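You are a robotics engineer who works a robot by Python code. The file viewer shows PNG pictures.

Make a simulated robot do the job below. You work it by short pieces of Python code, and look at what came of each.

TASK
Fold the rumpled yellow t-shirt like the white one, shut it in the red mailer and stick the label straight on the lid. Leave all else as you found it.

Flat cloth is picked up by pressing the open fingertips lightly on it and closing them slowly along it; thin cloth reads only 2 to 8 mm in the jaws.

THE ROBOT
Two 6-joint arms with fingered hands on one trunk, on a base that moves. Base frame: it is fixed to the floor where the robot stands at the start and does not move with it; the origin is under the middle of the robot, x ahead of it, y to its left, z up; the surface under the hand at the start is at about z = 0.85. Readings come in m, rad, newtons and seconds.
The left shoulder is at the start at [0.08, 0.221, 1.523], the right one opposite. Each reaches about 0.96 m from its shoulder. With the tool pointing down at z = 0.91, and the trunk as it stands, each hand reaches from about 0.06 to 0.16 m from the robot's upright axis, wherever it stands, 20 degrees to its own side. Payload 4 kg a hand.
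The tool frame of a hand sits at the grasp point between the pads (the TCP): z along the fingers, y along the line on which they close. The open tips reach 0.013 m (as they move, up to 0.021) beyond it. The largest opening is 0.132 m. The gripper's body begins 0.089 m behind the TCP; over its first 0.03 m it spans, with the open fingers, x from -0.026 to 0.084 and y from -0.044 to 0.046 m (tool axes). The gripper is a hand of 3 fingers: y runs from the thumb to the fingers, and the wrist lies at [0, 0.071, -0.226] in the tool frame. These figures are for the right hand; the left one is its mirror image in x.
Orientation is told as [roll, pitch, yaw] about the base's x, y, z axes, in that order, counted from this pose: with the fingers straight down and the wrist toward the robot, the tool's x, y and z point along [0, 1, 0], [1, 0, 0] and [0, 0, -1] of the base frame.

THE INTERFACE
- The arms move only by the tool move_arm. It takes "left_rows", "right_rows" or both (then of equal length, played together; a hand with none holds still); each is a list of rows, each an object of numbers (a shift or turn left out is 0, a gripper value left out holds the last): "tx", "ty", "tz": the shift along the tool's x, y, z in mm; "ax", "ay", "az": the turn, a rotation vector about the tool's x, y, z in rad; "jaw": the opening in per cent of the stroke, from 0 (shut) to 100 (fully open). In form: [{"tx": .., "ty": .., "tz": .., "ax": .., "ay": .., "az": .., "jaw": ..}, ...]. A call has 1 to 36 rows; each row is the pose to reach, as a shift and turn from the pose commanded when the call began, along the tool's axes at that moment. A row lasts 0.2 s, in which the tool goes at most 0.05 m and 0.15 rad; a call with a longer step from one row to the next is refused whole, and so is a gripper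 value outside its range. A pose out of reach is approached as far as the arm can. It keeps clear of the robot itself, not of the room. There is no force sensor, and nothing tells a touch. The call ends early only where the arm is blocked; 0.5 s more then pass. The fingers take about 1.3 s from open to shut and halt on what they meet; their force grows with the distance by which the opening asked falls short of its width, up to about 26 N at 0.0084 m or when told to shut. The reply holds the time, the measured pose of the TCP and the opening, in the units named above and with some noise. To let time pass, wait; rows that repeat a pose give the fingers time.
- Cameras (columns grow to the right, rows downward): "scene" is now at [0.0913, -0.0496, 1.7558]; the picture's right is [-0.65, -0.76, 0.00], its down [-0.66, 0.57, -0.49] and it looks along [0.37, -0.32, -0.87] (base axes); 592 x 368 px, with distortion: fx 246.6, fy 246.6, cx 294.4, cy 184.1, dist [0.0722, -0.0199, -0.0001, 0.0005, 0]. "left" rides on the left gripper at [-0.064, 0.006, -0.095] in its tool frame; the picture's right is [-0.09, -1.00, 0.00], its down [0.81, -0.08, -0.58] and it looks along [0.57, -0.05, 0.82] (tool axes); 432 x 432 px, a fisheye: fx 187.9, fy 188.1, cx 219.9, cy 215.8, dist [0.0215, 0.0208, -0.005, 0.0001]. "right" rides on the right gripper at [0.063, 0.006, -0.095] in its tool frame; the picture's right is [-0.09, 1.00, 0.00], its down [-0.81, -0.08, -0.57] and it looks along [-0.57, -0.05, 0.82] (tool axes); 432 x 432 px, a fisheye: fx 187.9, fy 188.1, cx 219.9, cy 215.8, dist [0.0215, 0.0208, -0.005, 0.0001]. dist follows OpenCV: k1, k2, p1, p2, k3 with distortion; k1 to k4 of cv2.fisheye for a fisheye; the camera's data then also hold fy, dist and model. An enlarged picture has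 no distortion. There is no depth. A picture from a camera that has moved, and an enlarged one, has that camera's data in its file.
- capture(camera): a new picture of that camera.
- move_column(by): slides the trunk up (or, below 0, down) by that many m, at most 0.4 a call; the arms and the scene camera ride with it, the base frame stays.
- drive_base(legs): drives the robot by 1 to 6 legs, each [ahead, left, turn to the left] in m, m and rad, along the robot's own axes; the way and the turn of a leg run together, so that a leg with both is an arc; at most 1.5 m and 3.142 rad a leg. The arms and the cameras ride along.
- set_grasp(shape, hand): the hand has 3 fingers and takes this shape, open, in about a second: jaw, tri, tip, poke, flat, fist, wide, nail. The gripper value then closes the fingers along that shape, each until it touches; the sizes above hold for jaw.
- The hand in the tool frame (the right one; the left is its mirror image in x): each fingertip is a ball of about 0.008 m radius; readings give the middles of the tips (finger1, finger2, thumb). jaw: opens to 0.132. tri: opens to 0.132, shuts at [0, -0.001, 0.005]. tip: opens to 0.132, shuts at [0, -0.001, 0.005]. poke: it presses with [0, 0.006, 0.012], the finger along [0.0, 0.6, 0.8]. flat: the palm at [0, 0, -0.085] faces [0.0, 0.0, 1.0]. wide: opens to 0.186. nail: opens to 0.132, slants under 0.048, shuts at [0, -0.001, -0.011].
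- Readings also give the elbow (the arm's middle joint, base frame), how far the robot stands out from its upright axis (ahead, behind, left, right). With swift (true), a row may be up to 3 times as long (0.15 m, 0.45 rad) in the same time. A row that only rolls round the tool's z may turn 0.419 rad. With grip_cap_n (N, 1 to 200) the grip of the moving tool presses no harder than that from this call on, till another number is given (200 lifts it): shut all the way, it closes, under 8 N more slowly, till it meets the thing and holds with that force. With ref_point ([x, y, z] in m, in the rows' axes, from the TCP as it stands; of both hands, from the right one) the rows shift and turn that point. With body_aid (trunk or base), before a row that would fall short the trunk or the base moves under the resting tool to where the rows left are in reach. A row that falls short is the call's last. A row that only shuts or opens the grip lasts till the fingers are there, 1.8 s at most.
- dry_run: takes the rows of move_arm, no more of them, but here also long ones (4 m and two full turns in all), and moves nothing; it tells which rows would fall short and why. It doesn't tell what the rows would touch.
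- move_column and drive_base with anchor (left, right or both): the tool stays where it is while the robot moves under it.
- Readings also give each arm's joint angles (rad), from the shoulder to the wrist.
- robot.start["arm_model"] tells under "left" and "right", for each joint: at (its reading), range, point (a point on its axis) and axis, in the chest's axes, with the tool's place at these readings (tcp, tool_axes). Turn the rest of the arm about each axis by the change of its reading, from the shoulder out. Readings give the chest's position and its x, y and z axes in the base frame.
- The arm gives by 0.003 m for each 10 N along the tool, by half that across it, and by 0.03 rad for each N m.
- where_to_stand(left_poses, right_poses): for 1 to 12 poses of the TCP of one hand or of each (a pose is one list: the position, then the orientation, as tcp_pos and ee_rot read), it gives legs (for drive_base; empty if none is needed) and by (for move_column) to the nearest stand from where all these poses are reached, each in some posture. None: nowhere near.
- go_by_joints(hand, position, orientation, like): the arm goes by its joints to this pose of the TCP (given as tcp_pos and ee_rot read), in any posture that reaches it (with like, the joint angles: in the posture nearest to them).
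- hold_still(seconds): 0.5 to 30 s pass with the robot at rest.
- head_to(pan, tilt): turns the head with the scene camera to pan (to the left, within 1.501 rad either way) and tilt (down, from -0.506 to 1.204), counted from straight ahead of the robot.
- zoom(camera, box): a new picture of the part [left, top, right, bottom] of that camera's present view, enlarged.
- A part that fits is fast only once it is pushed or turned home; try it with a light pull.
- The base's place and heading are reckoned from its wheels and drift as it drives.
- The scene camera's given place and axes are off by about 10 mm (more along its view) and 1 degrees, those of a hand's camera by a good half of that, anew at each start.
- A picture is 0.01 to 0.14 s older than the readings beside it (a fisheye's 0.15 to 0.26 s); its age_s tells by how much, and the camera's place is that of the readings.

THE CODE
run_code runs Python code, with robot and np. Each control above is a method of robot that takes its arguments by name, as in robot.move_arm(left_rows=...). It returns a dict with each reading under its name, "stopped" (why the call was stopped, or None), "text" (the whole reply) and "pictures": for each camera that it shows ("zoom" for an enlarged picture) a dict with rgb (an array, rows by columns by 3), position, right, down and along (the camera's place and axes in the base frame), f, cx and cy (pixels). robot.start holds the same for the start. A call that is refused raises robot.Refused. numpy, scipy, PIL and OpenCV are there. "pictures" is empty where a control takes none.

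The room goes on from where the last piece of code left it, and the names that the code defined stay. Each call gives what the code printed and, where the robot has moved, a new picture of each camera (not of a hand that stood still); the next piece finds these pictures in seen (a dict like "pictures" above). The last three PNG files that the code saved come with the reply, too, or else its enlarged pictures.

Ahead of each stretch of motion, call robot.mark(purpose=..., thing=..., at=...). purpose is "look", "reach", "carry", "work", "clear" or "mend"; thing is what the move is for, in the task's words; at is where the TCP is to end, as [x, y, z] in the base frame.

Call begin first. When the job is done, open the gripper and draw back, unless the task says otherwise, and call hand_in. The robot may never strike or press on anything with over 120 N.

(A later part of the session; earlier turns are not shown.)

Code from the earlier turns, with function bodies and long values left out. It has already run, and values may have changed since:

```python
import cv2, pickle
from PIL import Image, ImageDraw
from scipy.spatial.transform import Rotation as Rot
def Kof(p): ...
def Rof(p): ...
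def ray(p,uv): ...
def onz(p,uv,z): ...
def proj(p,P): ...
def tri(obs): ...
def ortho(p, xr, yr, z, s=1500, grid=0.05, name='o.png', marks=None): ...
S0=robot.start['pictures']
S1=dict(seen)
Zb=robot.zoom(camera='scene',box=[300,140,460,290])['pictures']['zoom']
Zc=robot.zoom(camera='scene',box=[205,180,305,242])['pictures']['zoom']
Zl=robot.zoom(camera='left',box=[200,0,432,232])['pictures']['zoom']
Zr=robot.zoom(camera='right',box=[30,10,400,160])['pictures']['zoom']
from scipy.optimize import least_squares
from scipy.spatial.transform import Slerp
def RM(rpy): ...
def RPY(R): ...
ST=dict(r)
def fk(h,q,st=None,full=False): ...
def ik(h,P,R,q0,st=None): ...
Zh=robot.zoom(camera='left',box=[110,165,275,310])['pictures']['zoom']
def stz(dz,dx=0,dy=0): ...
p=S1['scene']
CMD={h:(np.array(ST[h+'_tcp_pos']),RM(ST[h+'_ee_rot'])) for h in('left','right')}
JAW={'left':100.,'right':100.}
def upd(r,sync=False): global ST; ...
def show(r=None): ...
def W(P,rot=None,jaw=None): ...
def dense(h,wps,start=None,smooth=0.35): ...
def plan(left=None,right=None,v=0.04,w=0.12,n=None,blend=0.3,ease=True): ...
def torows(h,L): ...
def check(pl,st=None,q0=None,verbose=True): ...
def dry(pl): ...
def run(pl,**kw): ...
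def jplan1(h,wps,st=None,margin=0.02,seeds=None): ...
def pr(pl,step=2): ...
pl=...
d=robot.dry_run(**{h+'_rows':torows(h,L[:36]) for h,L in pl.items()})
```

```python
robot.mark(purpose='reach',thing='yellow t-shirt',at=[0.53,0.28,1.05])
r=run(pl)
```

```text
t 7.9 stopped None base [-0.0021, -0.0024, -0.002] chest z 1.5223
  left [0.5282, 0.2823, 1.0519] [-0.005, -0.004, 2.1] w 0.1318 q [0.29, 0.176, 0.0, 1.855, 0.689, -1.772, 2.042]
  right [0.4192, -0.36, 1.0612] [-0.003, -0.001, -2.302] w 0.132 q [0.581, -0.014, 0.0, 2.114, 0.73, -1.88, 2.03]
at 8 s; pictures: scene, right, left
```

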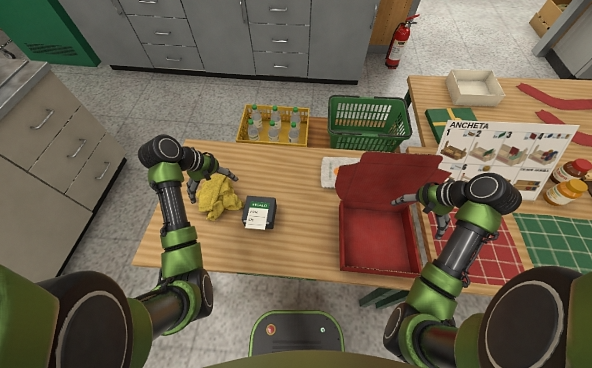

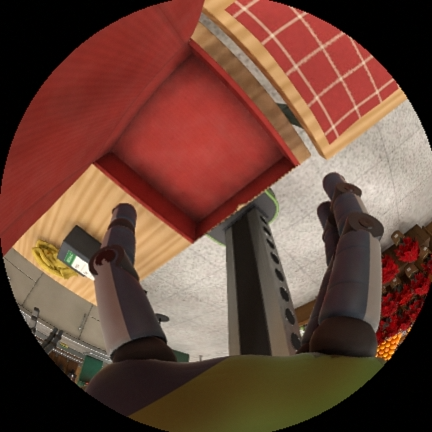

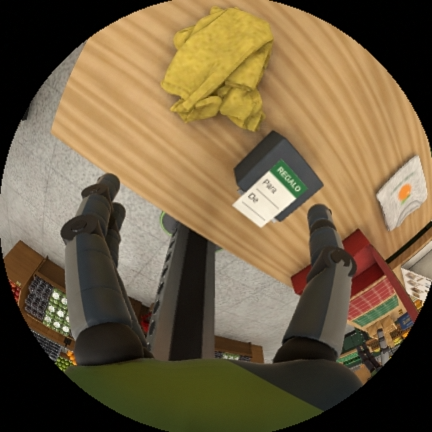

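```python
S2=dict(seen);ST2=dict(ST)
def Z(cam,box):
    return robot.zoom(camera=cam,box=list(box))['pictures']['zoom']
Zw=Z('left',[372,152,430,235]);Zy=Z('left',[150,0,290,140]);Zys=Z('scene',[175,160,285,230])
ortho(Zw,(0.62,0.95),(-0.45,-0.05),0.835,s=2200,name='w.png')
ortho(Zy,(0.48,0.8),(0.16,0.52),0.84,s=2600,name='y.png')
Image.fromarray(Zys['rgb']).resize((1184,746),Image.LANCZOS).save('ys.png')
```

```text
at 8 s; pictures: w.png, y.png, ys.png
```

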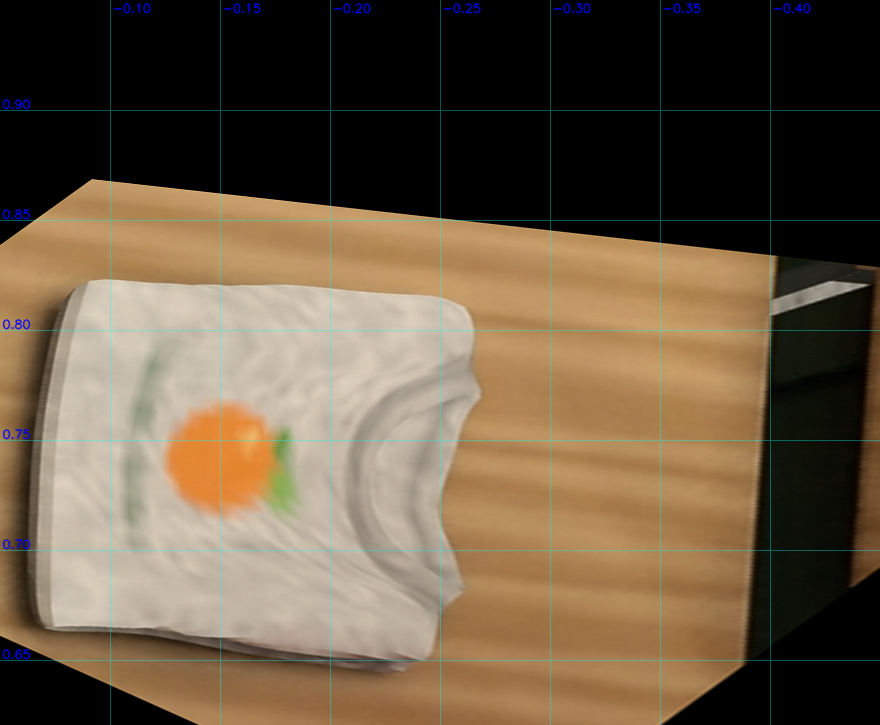

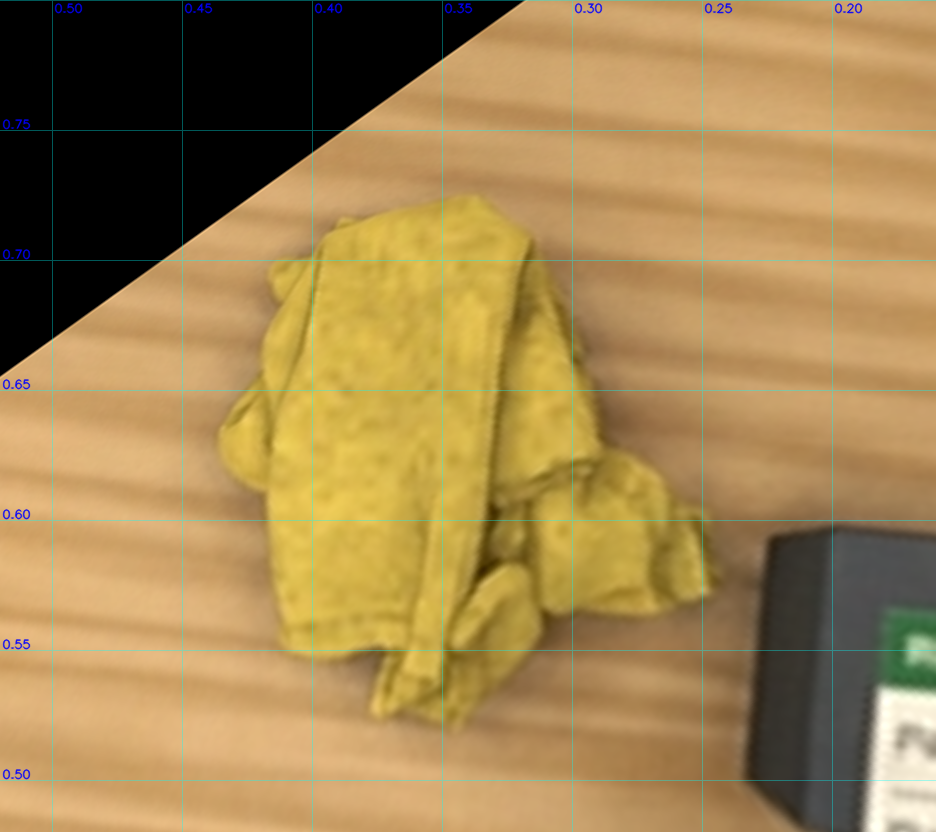

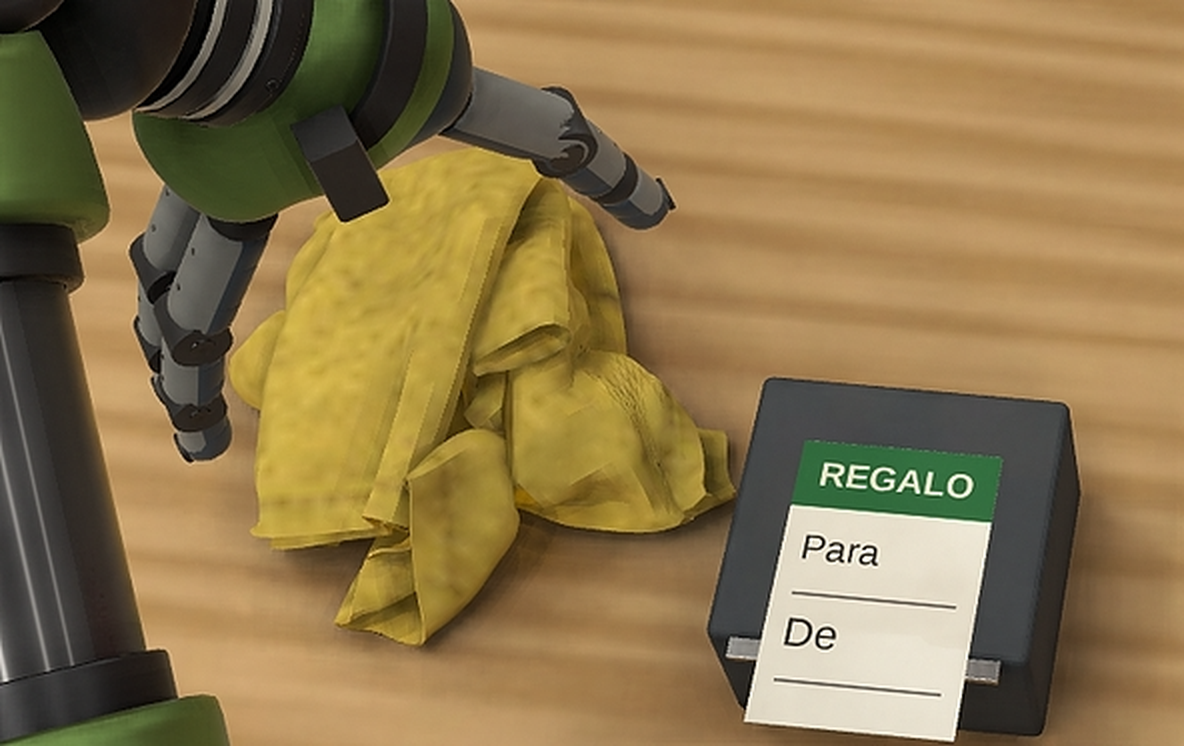

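```python
def big(z,name,k=2):
    im=Image.fromarray(z['rgb']);im.resize((im.width*k,im.height*k),Image.LANCZOS).save(name)
A1=Z('left',[222,122,332,232]);A2=Z('right',[85,25,345,255]);A3=Z('scene',[325,140,475,295])
big(A1,'a1.png');big(A2,'a2.png');big(A3,'a3.png')
```

```text
at 8 s; pictures: a1.png, a2.png, a3.png
```

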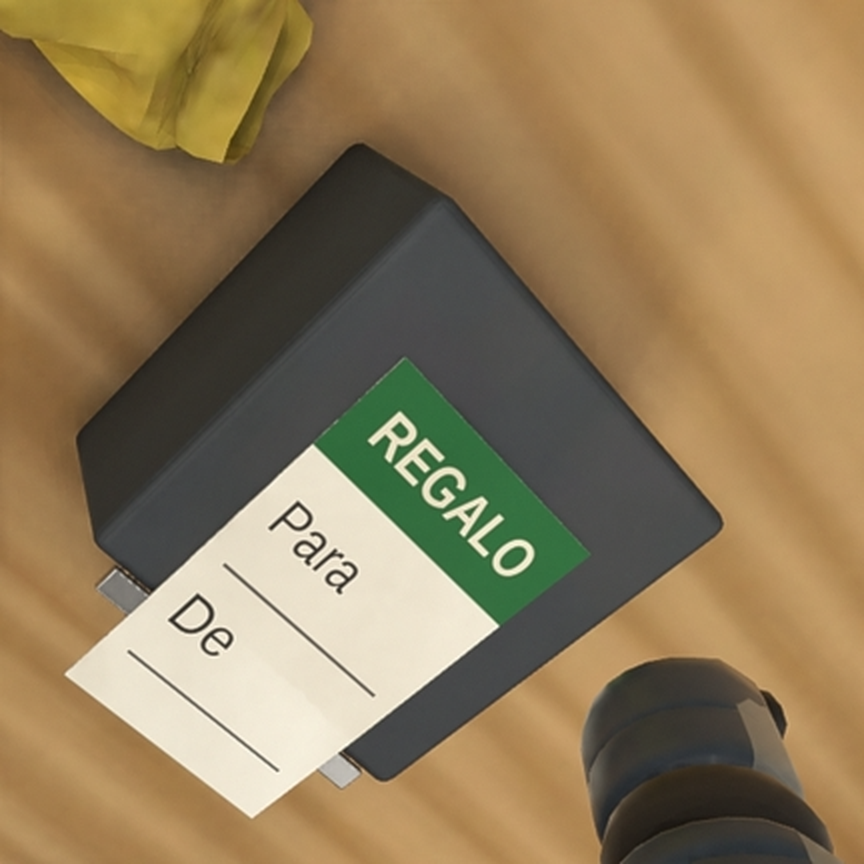

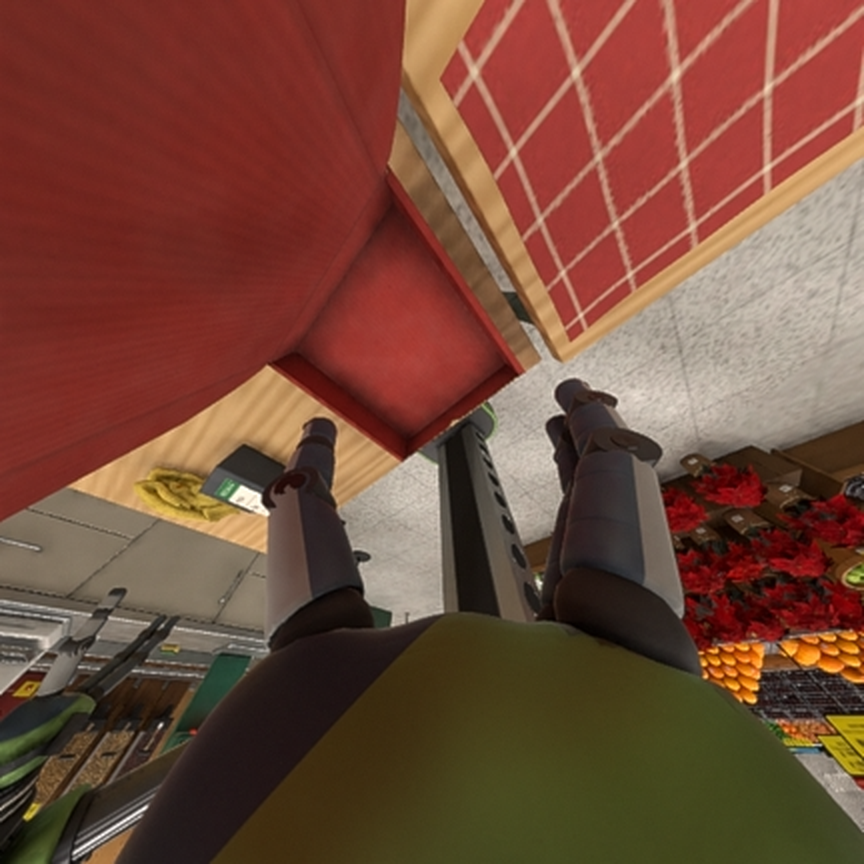

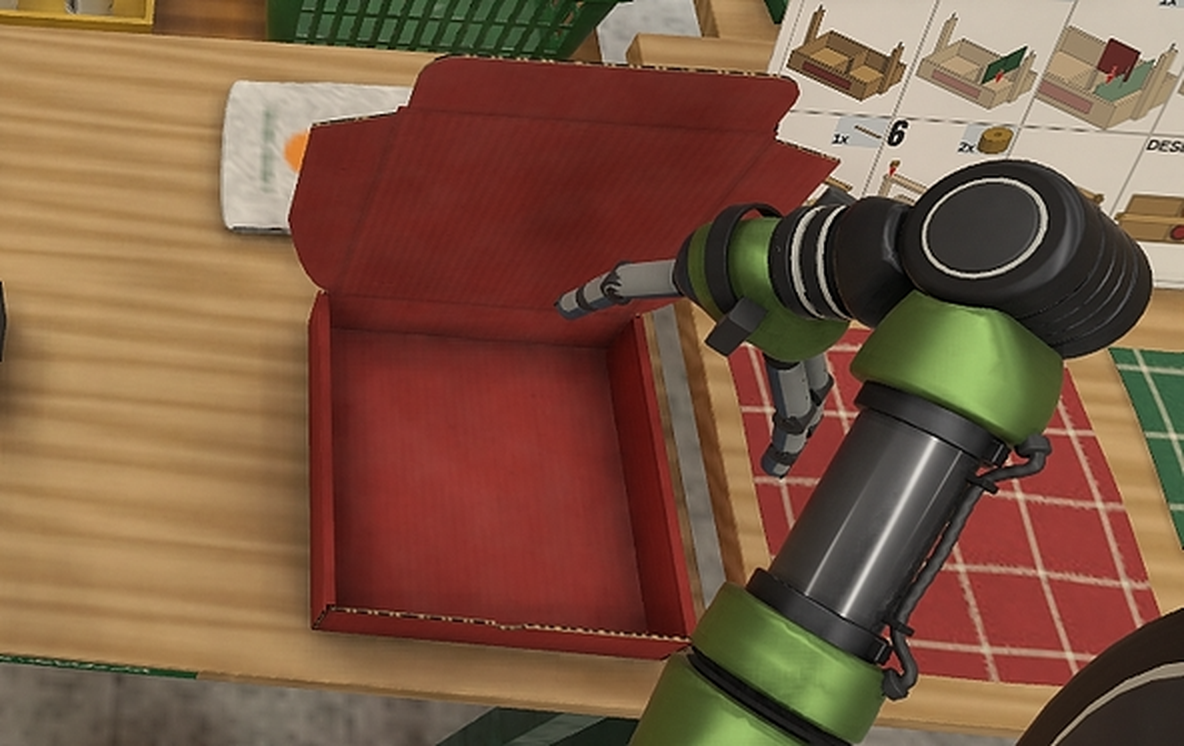

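```python
CAL={c:np.zeros(6) for c in('scene','left','right')}
def cal(p,c,x=None):
    x=CAL[c] if x is None else x
    q=dict(p);R=Rof(p);R2=cv2.Rodrigues(np.array(x[:3]))[0]@R
    q['position']=np.array(p['position'])+R.T@x[3:];q['right'],q['down'],q['along']=R2;return q
def tips(h,st):
    return np.array(st[h+'_tcp_pos'])+np.array(st[h+'_fingertips'])@RM(st[h+'_ee_rot']).T
h2=lambda a,b:(a/2,b/2)
OBS={
'TL':[('scene',Zc,(267,130)),('left',Zl,(81,341)),('left',A1,h2(404,357)),('scene',Zys,h2(805,440))],
'TR':[('scene',Zc,(378,139)),('left',Zl,(141,163)),('left',A1,h2(590,553)),('scene',Zys,h2(1002,456))],
'BR':[('scene',Zc,(351,298)),('left',Zl,(352,232)),('left',A1,h2(252,818)),('scene',Zys,h2(956,741))],
'BL':[('scene',Zc,(234,288)),('left',Zl,(229,370)),('left',A1,h2(65,674)),('scene',Zys,h2(744,722))],
'GL':[('left',Zl,(120,349)),('left',A1,h2(313,444)),('scene',Zys,h2(789,504))],
'GR':[('left',Zl,(199,181)),('left',A1,h2(499,627)),('scene',Zys,h2(992,521))],
'bNL':[('scene',A3,h2(322,604)),('right',A2,h2(404,460))],
'bFL':[('scene',A3,h2(320,292)),('right',A2,h2(270,364))],
'bFR':[('scene',A3,h2(641,316)),('right',A2,h2(388,170))],
'bNR':[('scene',Zb,(397,331)),('right',A2,h2(524,373))],
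'tNR':[('scene',S1['scene'],(432,291)),('right',A2,h2(540,360)),('right',Zr,(103,143))],
'tNL':[('scene',S2['scene'],(133,265)),('left',S2['left'],(52,131))],
'nb':[('right',A2,h2(563,362)),('right',Zr,(75,153))],
'cFL':[('right',A2,h2(440,80)),('right',Zr,(311,167)),('scene',Zb,(409,167))],
'cNL':[('right',A2,h2(571,343)),('right',Zr,(101,170))],
}
tl,tr=tips('left',ST2),tips('right',ST2)
KN=[('scene',Zys,h2(648,205),tl[2]),('scene',Zys,h2(203,438),tl[1]),('scene',A3,h2(571,305),tr[2]),('scene',A3,h2(776,463),tr[1]),
('right',S2['right'],(124,214),tr[2]),('right',S2['right'],(335,183),tr[0]),('left',S2['left'],(320,215),tl[2]),('left',S2['left'],(108,184),tl[0])]
for c,p,uv,X in KN: print(c,uv,proj(p,X))
def bundle(OBS,KN,verbose=True):
    names=list(OBS);X0=np.array([tri([(cal(p,c),uv) for c,p,uv in OBS[n]])[0] for n in names]);cs=list(CAL)
    def f(x):
        C={c:x[6*i:6*i+6] for i,c in enumerate(cs)};X=x[18:].reshape(-1,3);res=[]
        for n,P in zip(names,X):
            for c,p,uv in OBS[n]:
                q=cal(p,c,C[c]);d=ray(q,uv)[0];v=P-q['position'];dist=np.linalg.norm(v)
                res.append(np.cross(d,v)/np.hypot(0.001,dist*(0.002 if c=='scene' else 0.004)))
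        for c,p,uv,P in KN:
            q=cal(p,c,C[c]);d=ray(q,uv)[0];res.append(np.cross(d,P-q['position'])/0.002)
        for c in cs:
            k=1 if c=='scene' else 0.6
            res.append(C[c][:3]/(0.0175*k));res.append(C[c][3:]/(0.01*k))
        return np.concatenate(res)
    s=least_squares(f,np.r_[np.concatenate([CAL[c] for c in cs]),X0.ravel()],loss='soft_l1')
    for i,c in enumerate(cs): CAL[c]=s.x[6*i:6*i+6]
    PT=dict(zip(names,s.x[18:].reshape(-1,3)))
    if verbose:
        print('cost',s.cost,CAL)
        for n in names: print(n,PT[n],np.array(tri([(cal(p,c),uv) for c,p,uv in OBS[n]])[1]).round(4))
        for c,p,uv,X in KN: print(c,uv,proj(cal(p,c),X))
    return PT
PT=bundle(OBS,KN)
```

```text
scene (324.0, 102.5) [[296.5229 129.5604]]
scene (101.5, 219.0) [[ 74.5554 248.4387]]
scene (285.5, 152.5) [[279.4678 166.163 ]]
scene (388.0, 231.5) [[382.8884 246.6351]]
right (124, 214) [[117.0618 214.9447]]
right (335, 183) [[331.2491 181.8165]]
left (320, 215) [[324.1858 216.9075]]
left (108, 184) [[107.7557 183.4831]]
cost 11.756859181642328 {'scene': array([ 0.0132,  0.0123, -0.0011, -0.0017,  0.0065, -0.0113]), 'left': array([-0.0006, -0.0057,  0.0022,  0.0006, -0.0001, -0.0038]), 'right': array([-0.0025,  0.0066, -0.0012, -0.0046,  0.0002, -0.0032])}
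TL [0.5706 0.1924 0.8755] [0.0002 0.0001 0.0002 0.0002]
TR [0.5638 0.1165 0.8749] [0.0004 0.0003 0.0004 0.0002]
BR [0.4501 0.1268 0.8738] [0.0002 0.0005 0.0003 0.0005]
BL [0.4573 0.203  0.8737] [0.0003 0.0007 0.0008 0.0004]
GL [0.5435 0.195  0.8759] [0.0002 0.0003 0.0004]
GR [0.5363 0.1189 0.875 ] [0.0001 0.0003 0.0004]
bNL [ 0.3207 -0.1573  0.8599] [0.0027 0.0027]
bFL [ 0.5826 -0.1783  0.8619] [0.0003 0.0003]
bFR [ 0.5609 -0.4443  0.8617] [0.0002 0.0002]
bNR [ 0.2977 -0.4218  0.8632] [0.0006 0.0006]
tNR [ 0.257  -0.4601  0.799 ] [0.0084 0.0059 0.0025]
tNL [0.345  0.629  0.7887] [0.0004 0.0004]
nb [ 0.2622 -0.4717  0.8514] [0.0003 0.0003]
cFL [ 0.5621 -0.5169  0.8464] [0.0005 0.0011 0.0012]
cNL [ 0.278  -0.493   0.8496] [0.0001 0.0001]
scene (324.0, 102.5) [[320.6797 102.5538]]
scene (101.5, 219.0) [[104.6927 218.8007]]
scene (285.5, 152.5) [[285.7397 152.3911]]
scene (388.0, 231.5) [[388.0031 231.3982]]
right (124, 214) [[125.8    215.2491]]
right (335, 183) [[335.3648 182.9362]]
left (320, 215) [[319.7865 217.2911]]
left (108, 184) [[109.136 184.335]]
at 8 s; pictures: none, as the robot has not moved
```

```python
def hp(im):
    g=im.astype(np.float32).mean(2);return cv2.GaussianBlur(g,(0,0),2)-cv2.GaussianBlur(g,(0,0),12)
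def sweep(pa,pb,xr,yr,zs):
    o=[]
    for z in zs:
        a=hp(ortho(pa,xr,yr,z,s=1000,grid=0,name=None));b=hp(ortho(pb,xr,yr,z,s=1000,grid=0,name=None))
        o.append(np.corrcoef(a.ravel(),b.ravel())[0,1])
    i=int(np.argmax(o));return round(zs[i],4),round(o[i],3)
zs=np.arange(0.77,0.84,0.002)
L0,L2,H2=cal(S0['left'],'left'),cal(S2['left'],'left'),cal(S2['scene'],'scene')
for xr,yr in(((0.66,0.78),(0.05,0.25)),((0.4,0.48),(0.25,0.4)),((0.62,0.75),(0.0,0.15)),((0.38,0.6),(-0.1,0.03))):
    print(xr,yr,sweep(L0,L2,xr,yr,zs),sweep(L2,H2,xr,yr,zs),sweep(L0,H2,xr,yr,zs))
print('disp bottom corners',tri([(cal(A1,'left'),h2(77,440)),(cal(Zys,'scene'),h2(746,706))]))
ortho(cal(Zw,'left'),(0.62,0.95),(-0.45,-0.05),0.82,s=2200,name='w.png')
ortho(cal(Zys,'scene'),(0.45,0.8),(0.16,0.52),0.83,s=2600,name='y.png')
ortho(H2,(0.2,1.05),(-0.55,0.7),0.80,s=1000,name='o.png');
```

```text
(0.66, 0.78) (0.05, 0.25) (np.float64(0.806), np.float64(0.329)) (np.float64(0.81), np.float64(0.957)) (np.float64(0.788), np.float64(0.334))
(0.4, 0.48) (0.25, 0.4) (np.float64(0.79), np.float64(0.193)) (np.float64(0.8), np.float64(0.645)) (np.float64(0.798), np.float64(0.12))
(0.62, 0.75) (0.0, 0.15) (np.float64(0.804), np.float64(0.226)) (np.float64(0.808), np.float64(0.891)) (np.float64(0.802), np.float64(0.228))
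(0.38, 0.6) (-0.1, 0.03) (np.float64(0.838), np.float64(0.0)) (np.float64(0.798), np.float64(0.328)) (np.float64(0.832), np.float64(0.04))
disp bottom corners (array([0.4923, 0.2196, 0.8018]), [0.0001506320966478242, 0.00015063209664780737])
at 8 s; pictures: w.png, y.png, o.png
```

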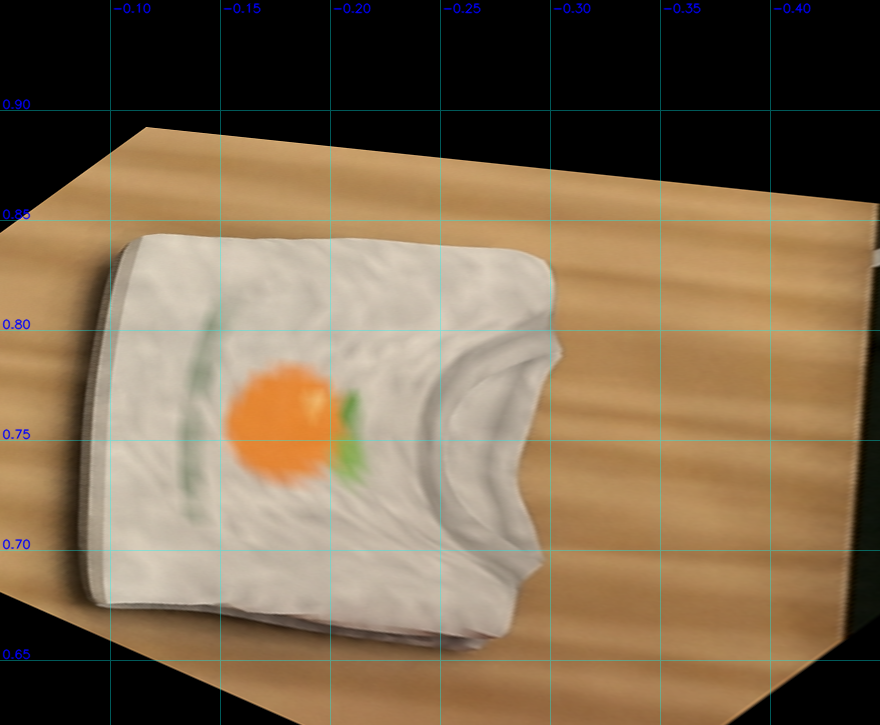

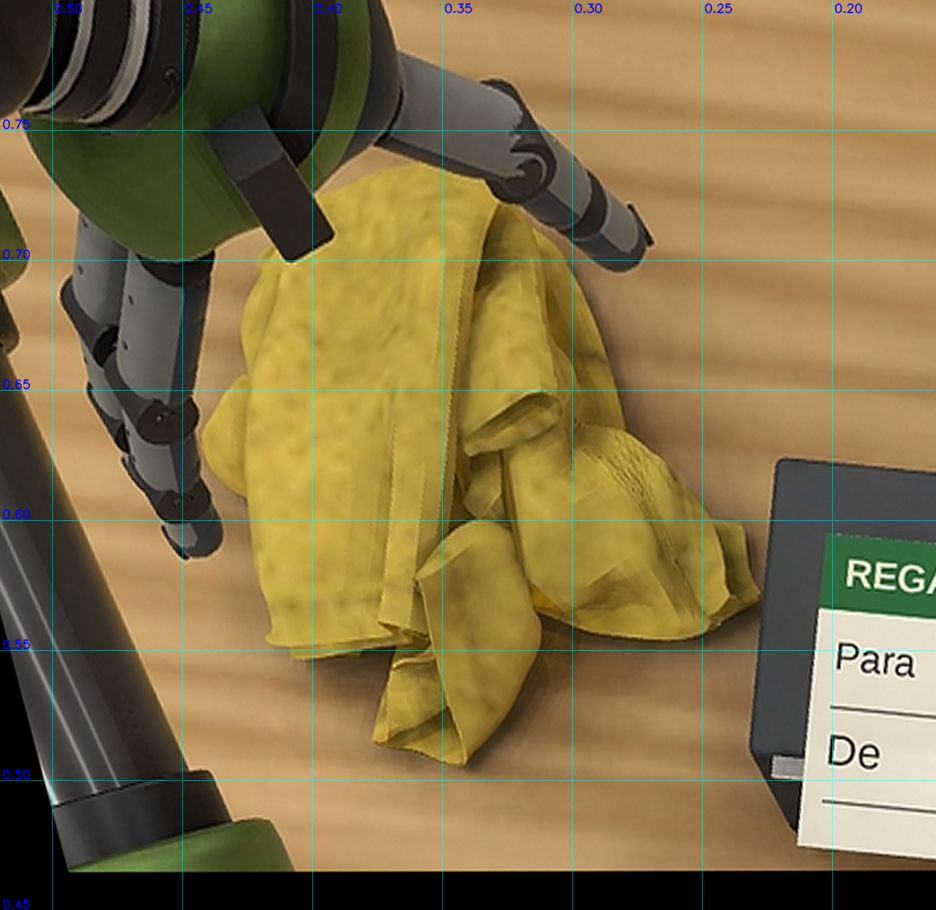

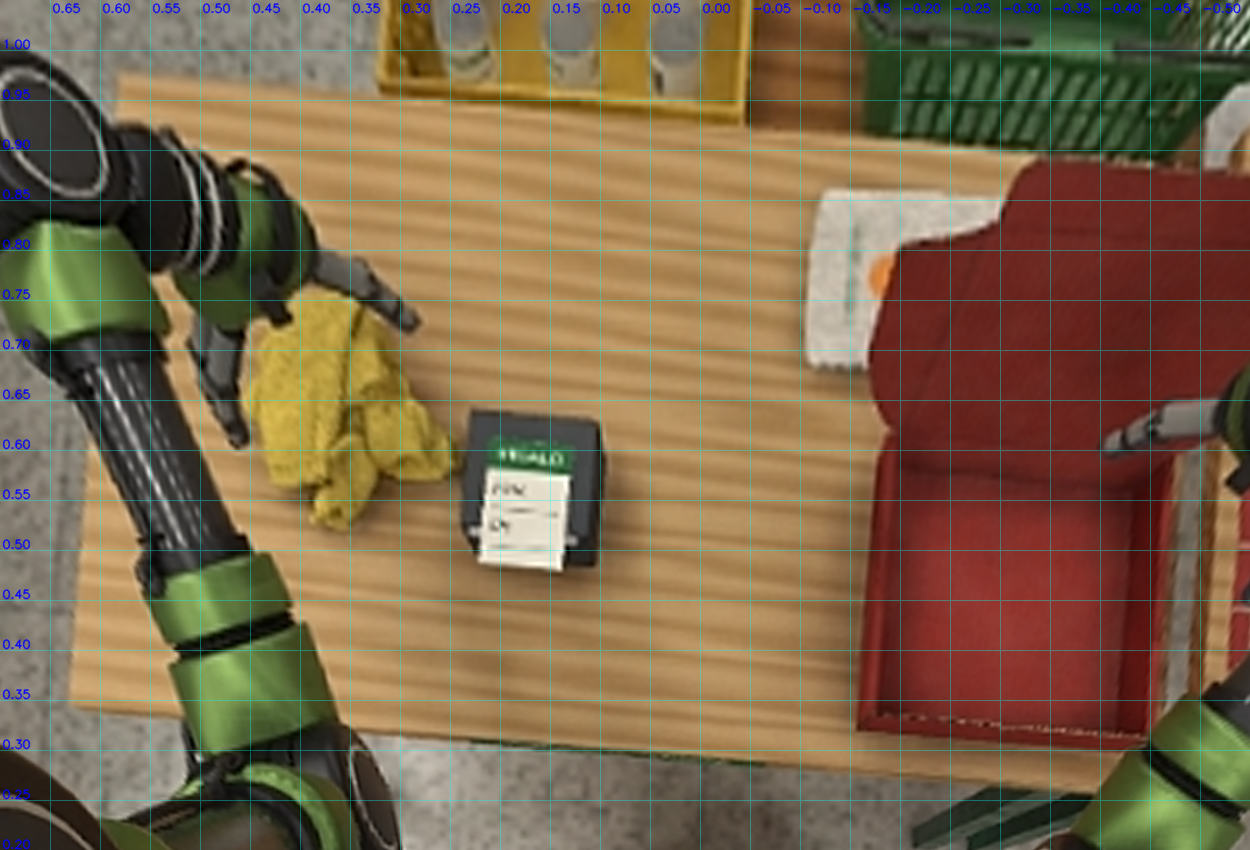

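```python
TZ=0.802
B1=Z('left',[160,65,232,137]);B2=Z('left',[205,65,277,137]);B3=Z('left',[195,0,280,85])
big(B1,'a1.png');big(B2,'a2.png');big(B3,'a3.png')
```

```text
at 8 s; pictures: a1.png, a2.png, a3.png
```

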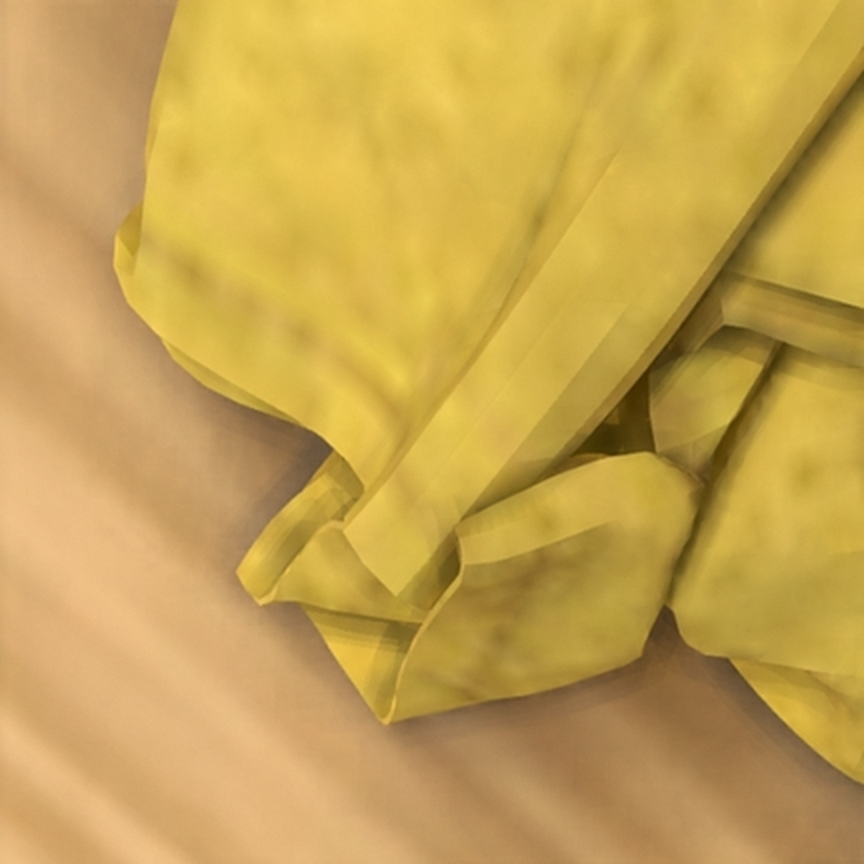

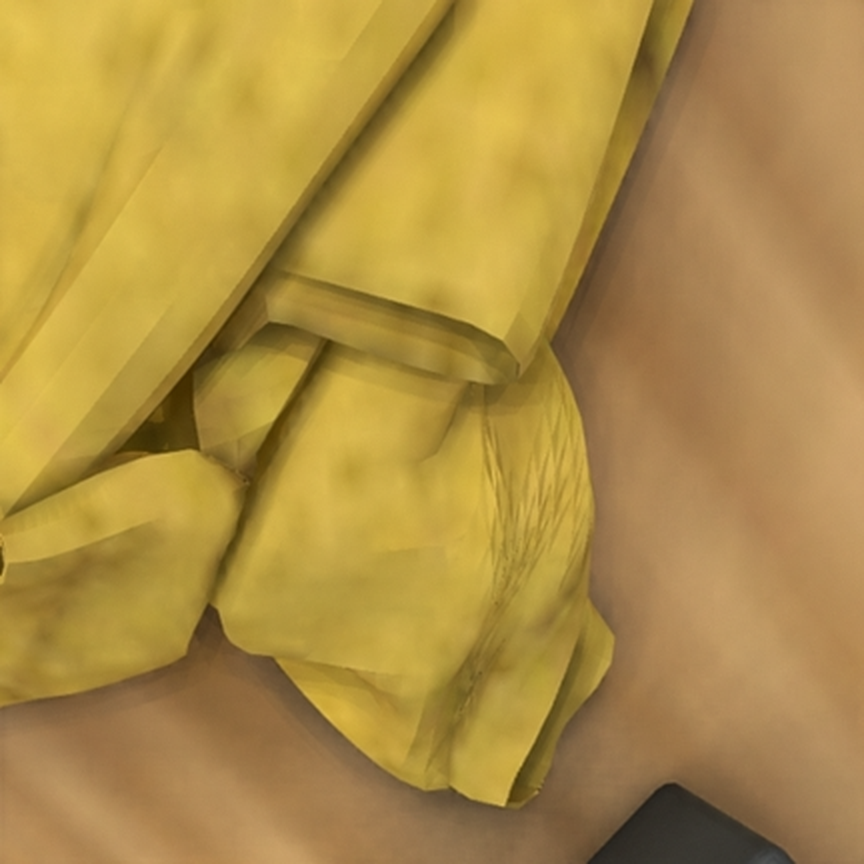

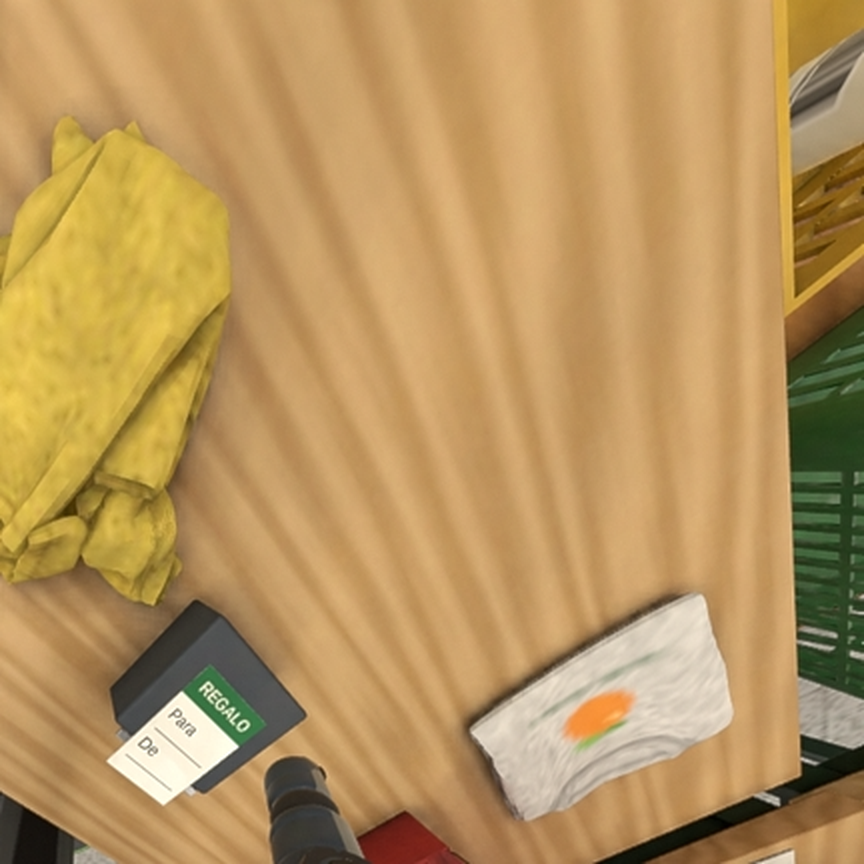

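```python
robot.mark(purpose='reach',thing='yellow t-shirt',at=[0.59,0.58,1.05])
r=robot.drive_base(legs=[[0.03,0.34,-0.078]]);upd(r,True);show()
```

```text
t 10.4 stopped None base [0.0423, 0.3431, -0.068] chest z 1.5228
  left [0.586, 0.5849, 1.0523] [-0.003, 0.002, 2.028] w 0.1318 q [0.293, 0.176, 0.0, 1.854, 0.696, -1.773, 2.042]
  right [0.4336, -0.0474, 1.0604] [-0.002, -0.002, -2.375] w 0.132 q [0.581, -0.014, 0.0, 2.115, 0.728, -1.881, 2.032]
at 10 s; pictures: scene, right, left
```

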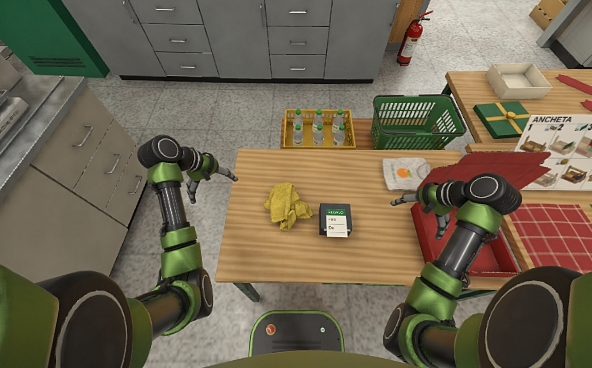

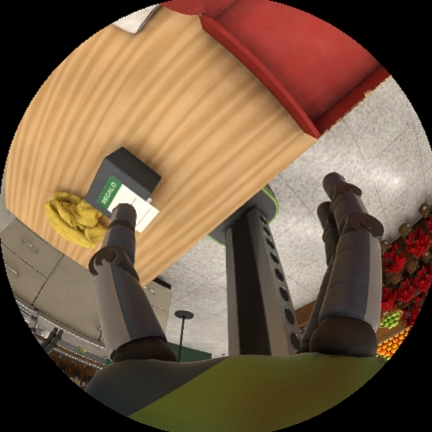

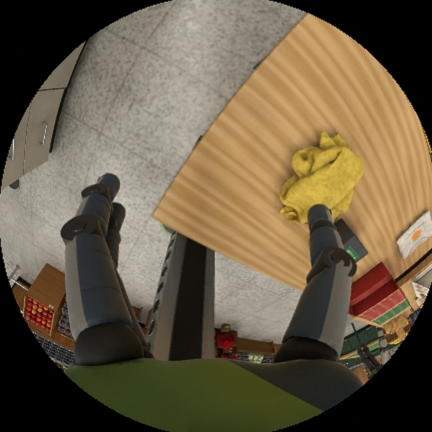

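```python
S3=dict(seen);ST3=dict(ST)
C1=Z('scene',[255,175,355,240]);C2=Z('left',[270,122,375,232]);C3=Z('right',[35,180,120,255])
print({k:proj(cal(C1,'scene'),PT[k])*2 for k in('TL','TR','BR','BL')})
big(C1,'a1.png');big(C2,'a2.png');big(C3,'a3.png')
```

```text
{'TL': array([[829.6444, 383.2676]]), 'TR': array([[1049.4196,  387.3425]]), 'BR': array([[1077.9889,  704.395 ]]), 'BL': array([[842.6009, 698.9736]])}
at 10 s; pictures: a1.png, a2.png, a3.png
```

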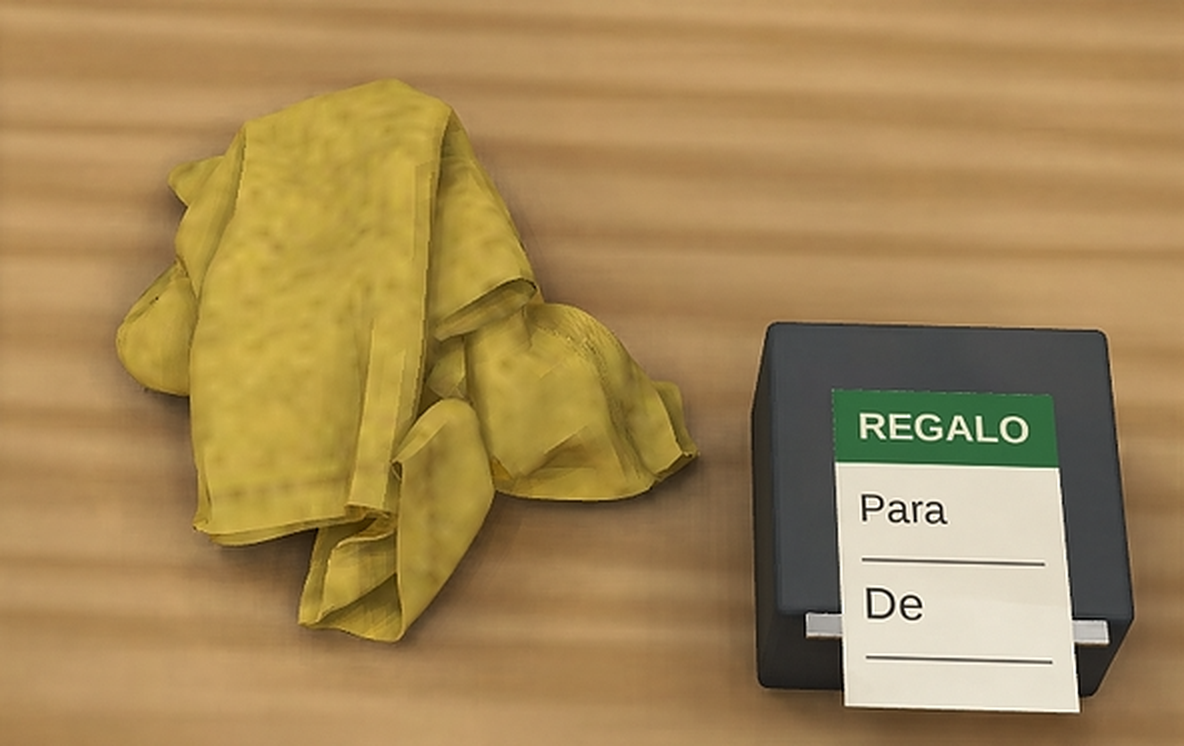

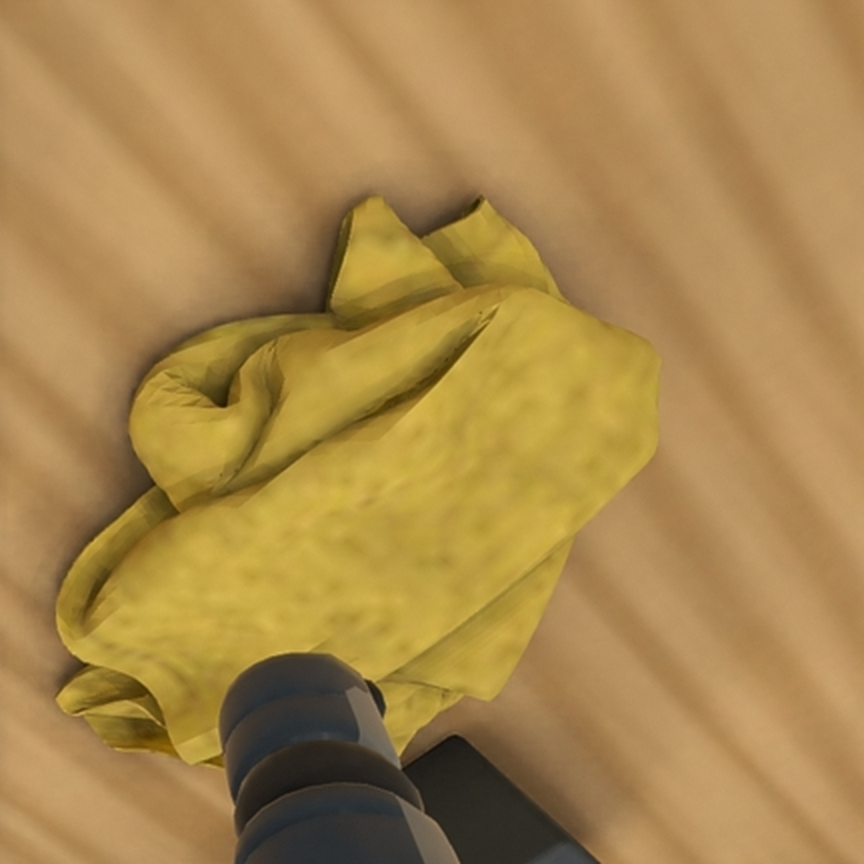

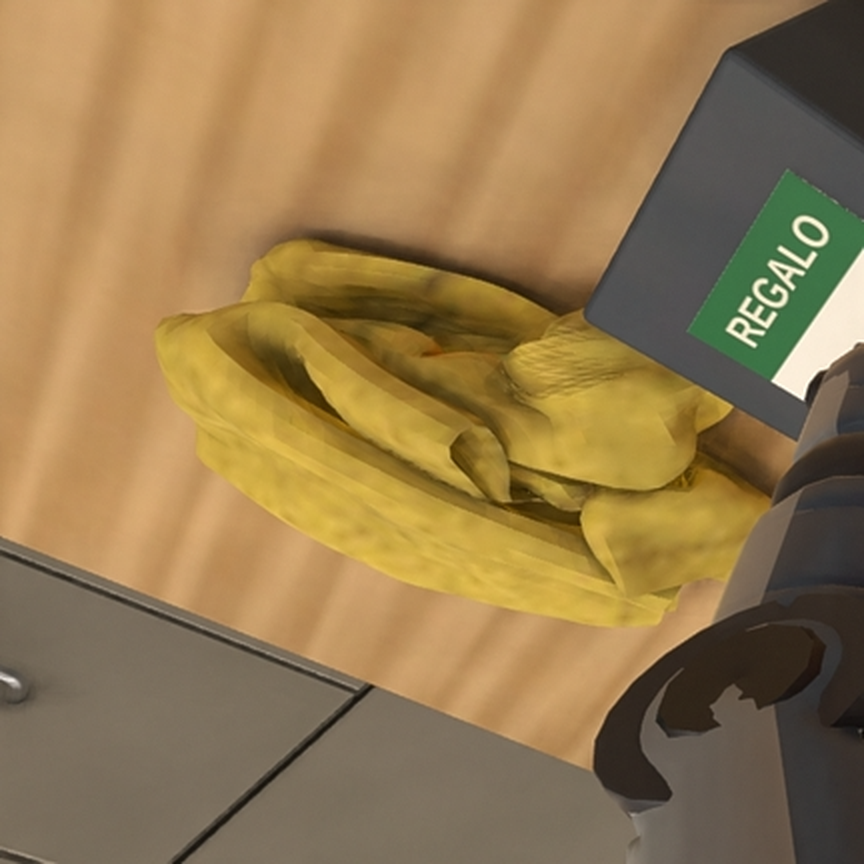

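```python
c1,ys,b1,c3,zh=cal(C1,'scene'),cal(Zys,'scene'),cal(B1,'left'),cal(C3,'right'),cal(Zh,'left')
k=0.432
for n,o in dict(
 A=[(c1,h2(395,462)),(ys,h2(410,478)),(b1,h2(459,535))],
 A2=[(c1,h2(395,462)),(b1,h2(459,535)),(zh,(835*k,722*k))],
 turn=[(c1,h2(400,640)),(ys,h2(420,643)),(b1,h2(388,722)),(zh,(932*k,545*k))],
 t2=[(c1,h2(300,622)),(ys,h2(336,624)),(b1,h2(240,580))],
 side=[(c1,h2(450,400)),(ys,h2(475,430)),(b1,h2(645,455))],
 side2=[(c1,h2(495,485)),(ys,h2(519,520)),(b1,h2(643,655))],
 pleat=[(c1,h2(385,511)),(ys,h2(400,528)),(b1,h2(398,596))],
 pleat2=[(c1,h2(349,505)),(ys,h2(364,516)),(b1,h2(343,525))],
 hemL=[(c1,h2(194,526)),(ys,h2(250,530)),(b1,h2(116,255))],
 u=[(c1,h2(533,284)),(ys,h2(566,330)),(cal(B2,'left'),h2(515,372))],
 sl=[(c1,h2(697,455)),(ys,h2(735,495)),(cal(B2,'left'),h2(530,800))],
 ).items():
    X,e=tri(o);print(n,X,np.round(e,4))
```

```text
A [0.558  0.3448 0.8651] [0.0015 0.0014 0.0001]
A2 [0.5557 0.3445 0.8668] [0.0004 0.0026 0.0026]
turn [0.5159 0.3475 0.8065] [0.0017 0.0026 0.0025 0.0008]
t2 [0.5218 0.382  0.8121] [0.0008 0.001  0.0014]
side [0.5842 0.3257 0.8567] [0.0018 0.0009 0.001 ]
side2 [0.5592 0.3102 0.8324] [0.0008 0.0015 0.0009]
pleat [0.5435 0.3495 0.8538] [0.0002 0.0004 0.0003]
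pleat2 [0.5467 0.3623 0.8564] [0.0014 0.0012 0.0005]
hemL [0.5547 0.4175 0.8276] [0.001  0.0014 0.0018]
u [0.6212 0.2922 0.8706] [0.0014 0.001  0.0005]
sl [0.5795 0.2335 0.8072] [0.0015 0.002  0.0005]
at 10 s; pictures: none, as the robot has not moved
```

```python
pl=plan(right=[W([0.55,0.27,0.99],[0,0,-2.15],40),W([0.560,0.330,0.915],[0,0,-2.1],26)])
check(pl);d=robot.dry_run(right_rows=torows('right',pl['right']));print(d['text'])
if 'every row' in d['text']:
    robot.mark(purpose='reach',thing='hem corner of the yellow t-shirt',at=[0.56,0.33,0.915])
    r=run(pl);print(ST['right_fingertips'])
    D1=Z('right',[150,110,300,260]);big(D1,'a1.png')
    print(proj(cal(D1,'right'),[[0.557,0.345,0.866],[0.5435,0.3495,0.854],[0.584,0.326,0.857]])*2)
```

```text
right rows 14 max err 0.0000 at 11 qmin [-0.42 -0.06  0.    1.44  0.47 -1.86  2.04] qmax [ 0.55  0.18  0.    2.11  0.72 -1.1   2.38]
every row is in reach
right fingertips at the last pose, as now bent (base frame): [[0.533, 0.262, 0.91], [0.512, 0.274, 0.91], [0.598, 0.396, 0.911]]
t 14.6 stopped None base [0.0423, 0.3434, -0.068] chest z 1.5241
  left [0.5873, 0.5894, 1.0518] [-0.001, 0.004, 2.028] w 0.1318 q [0.293, 0.175, 0.0, 1.855, 0.695, -1.773, 2.042]
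  right [0.5601, 0.3324, 0.914] [0.004, -0.004, -2.1] w 0.0351 q [-0.428, 0.169, 0.0, 1.463, 0.466, -1.103, 2.356]
[[0.0122, 0.025, 0.0046], [-0.0127, 0.0254, 0.0049], [0.0002, -0.0258, 0.0041]]
[[377.7643 495.4179]
 [401.615  529.528 ]
 [373.4178 291.7402]]
at 15 s; pictures: scene, right, left, a1.png
```

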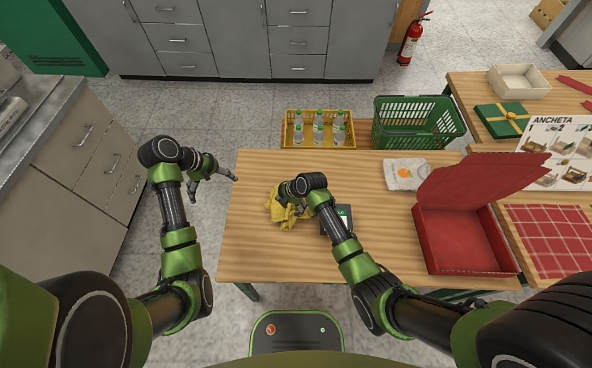

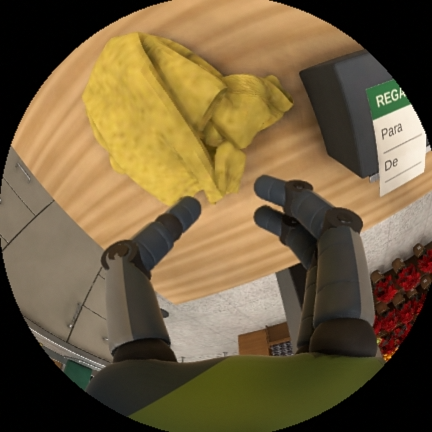

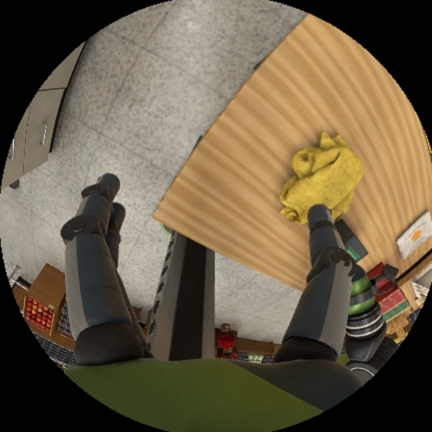

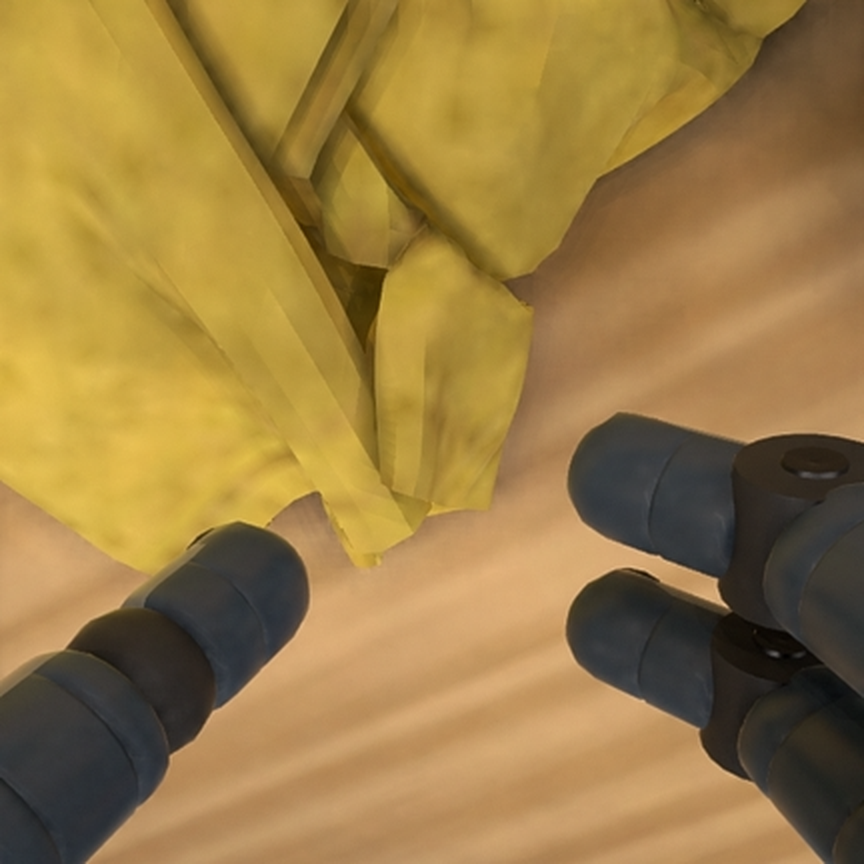

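```python
robot.mark(purpose='reach',thing='hem corner of the yellow t-shirt',at=[0.562,0.336,0.854])
a=plan(right=[W([0.557,0.326,0.854])],v=0.025)
CM=dict(CMD);CMD['right']=a['right'][-1][:2]
b=plan(right=[W([0.562,0.336,0.854],None,0)],n=4,ease=False);CMD.update(CM)
pl={'right':a['right']+b['right']}
r=run(pl);print(ST['right_fingertips'])
D1=Z('right',[150,110,300,260]);big(D1,'a1.png')
```

```text
t 17.1 stopped None base [0.0423, 0.3434, -0.068] chest z 1.5241
  left [0.5873, 0.5894, 1.0518] [-0.001, 0.004, 2.028] w 0.1318 q [0.293, 0.175, 0.0, 1.855, 0.695, -1.773, 2.042]
  right [0.5614, 0.338, 0.8539] [0.004, -0.004, -2.1] w 0.0018 q [-0.438, 0.206, 0.0, 1.234, 0.518, -0.929, 2.26]
[[0.0122, 0.0082, 0.0051], [-0.012, 0.0086, 0.0044], [-0.0005, -0.0098, 0.0041]]
at 17 s; pictures: scene, right, a1.png
```

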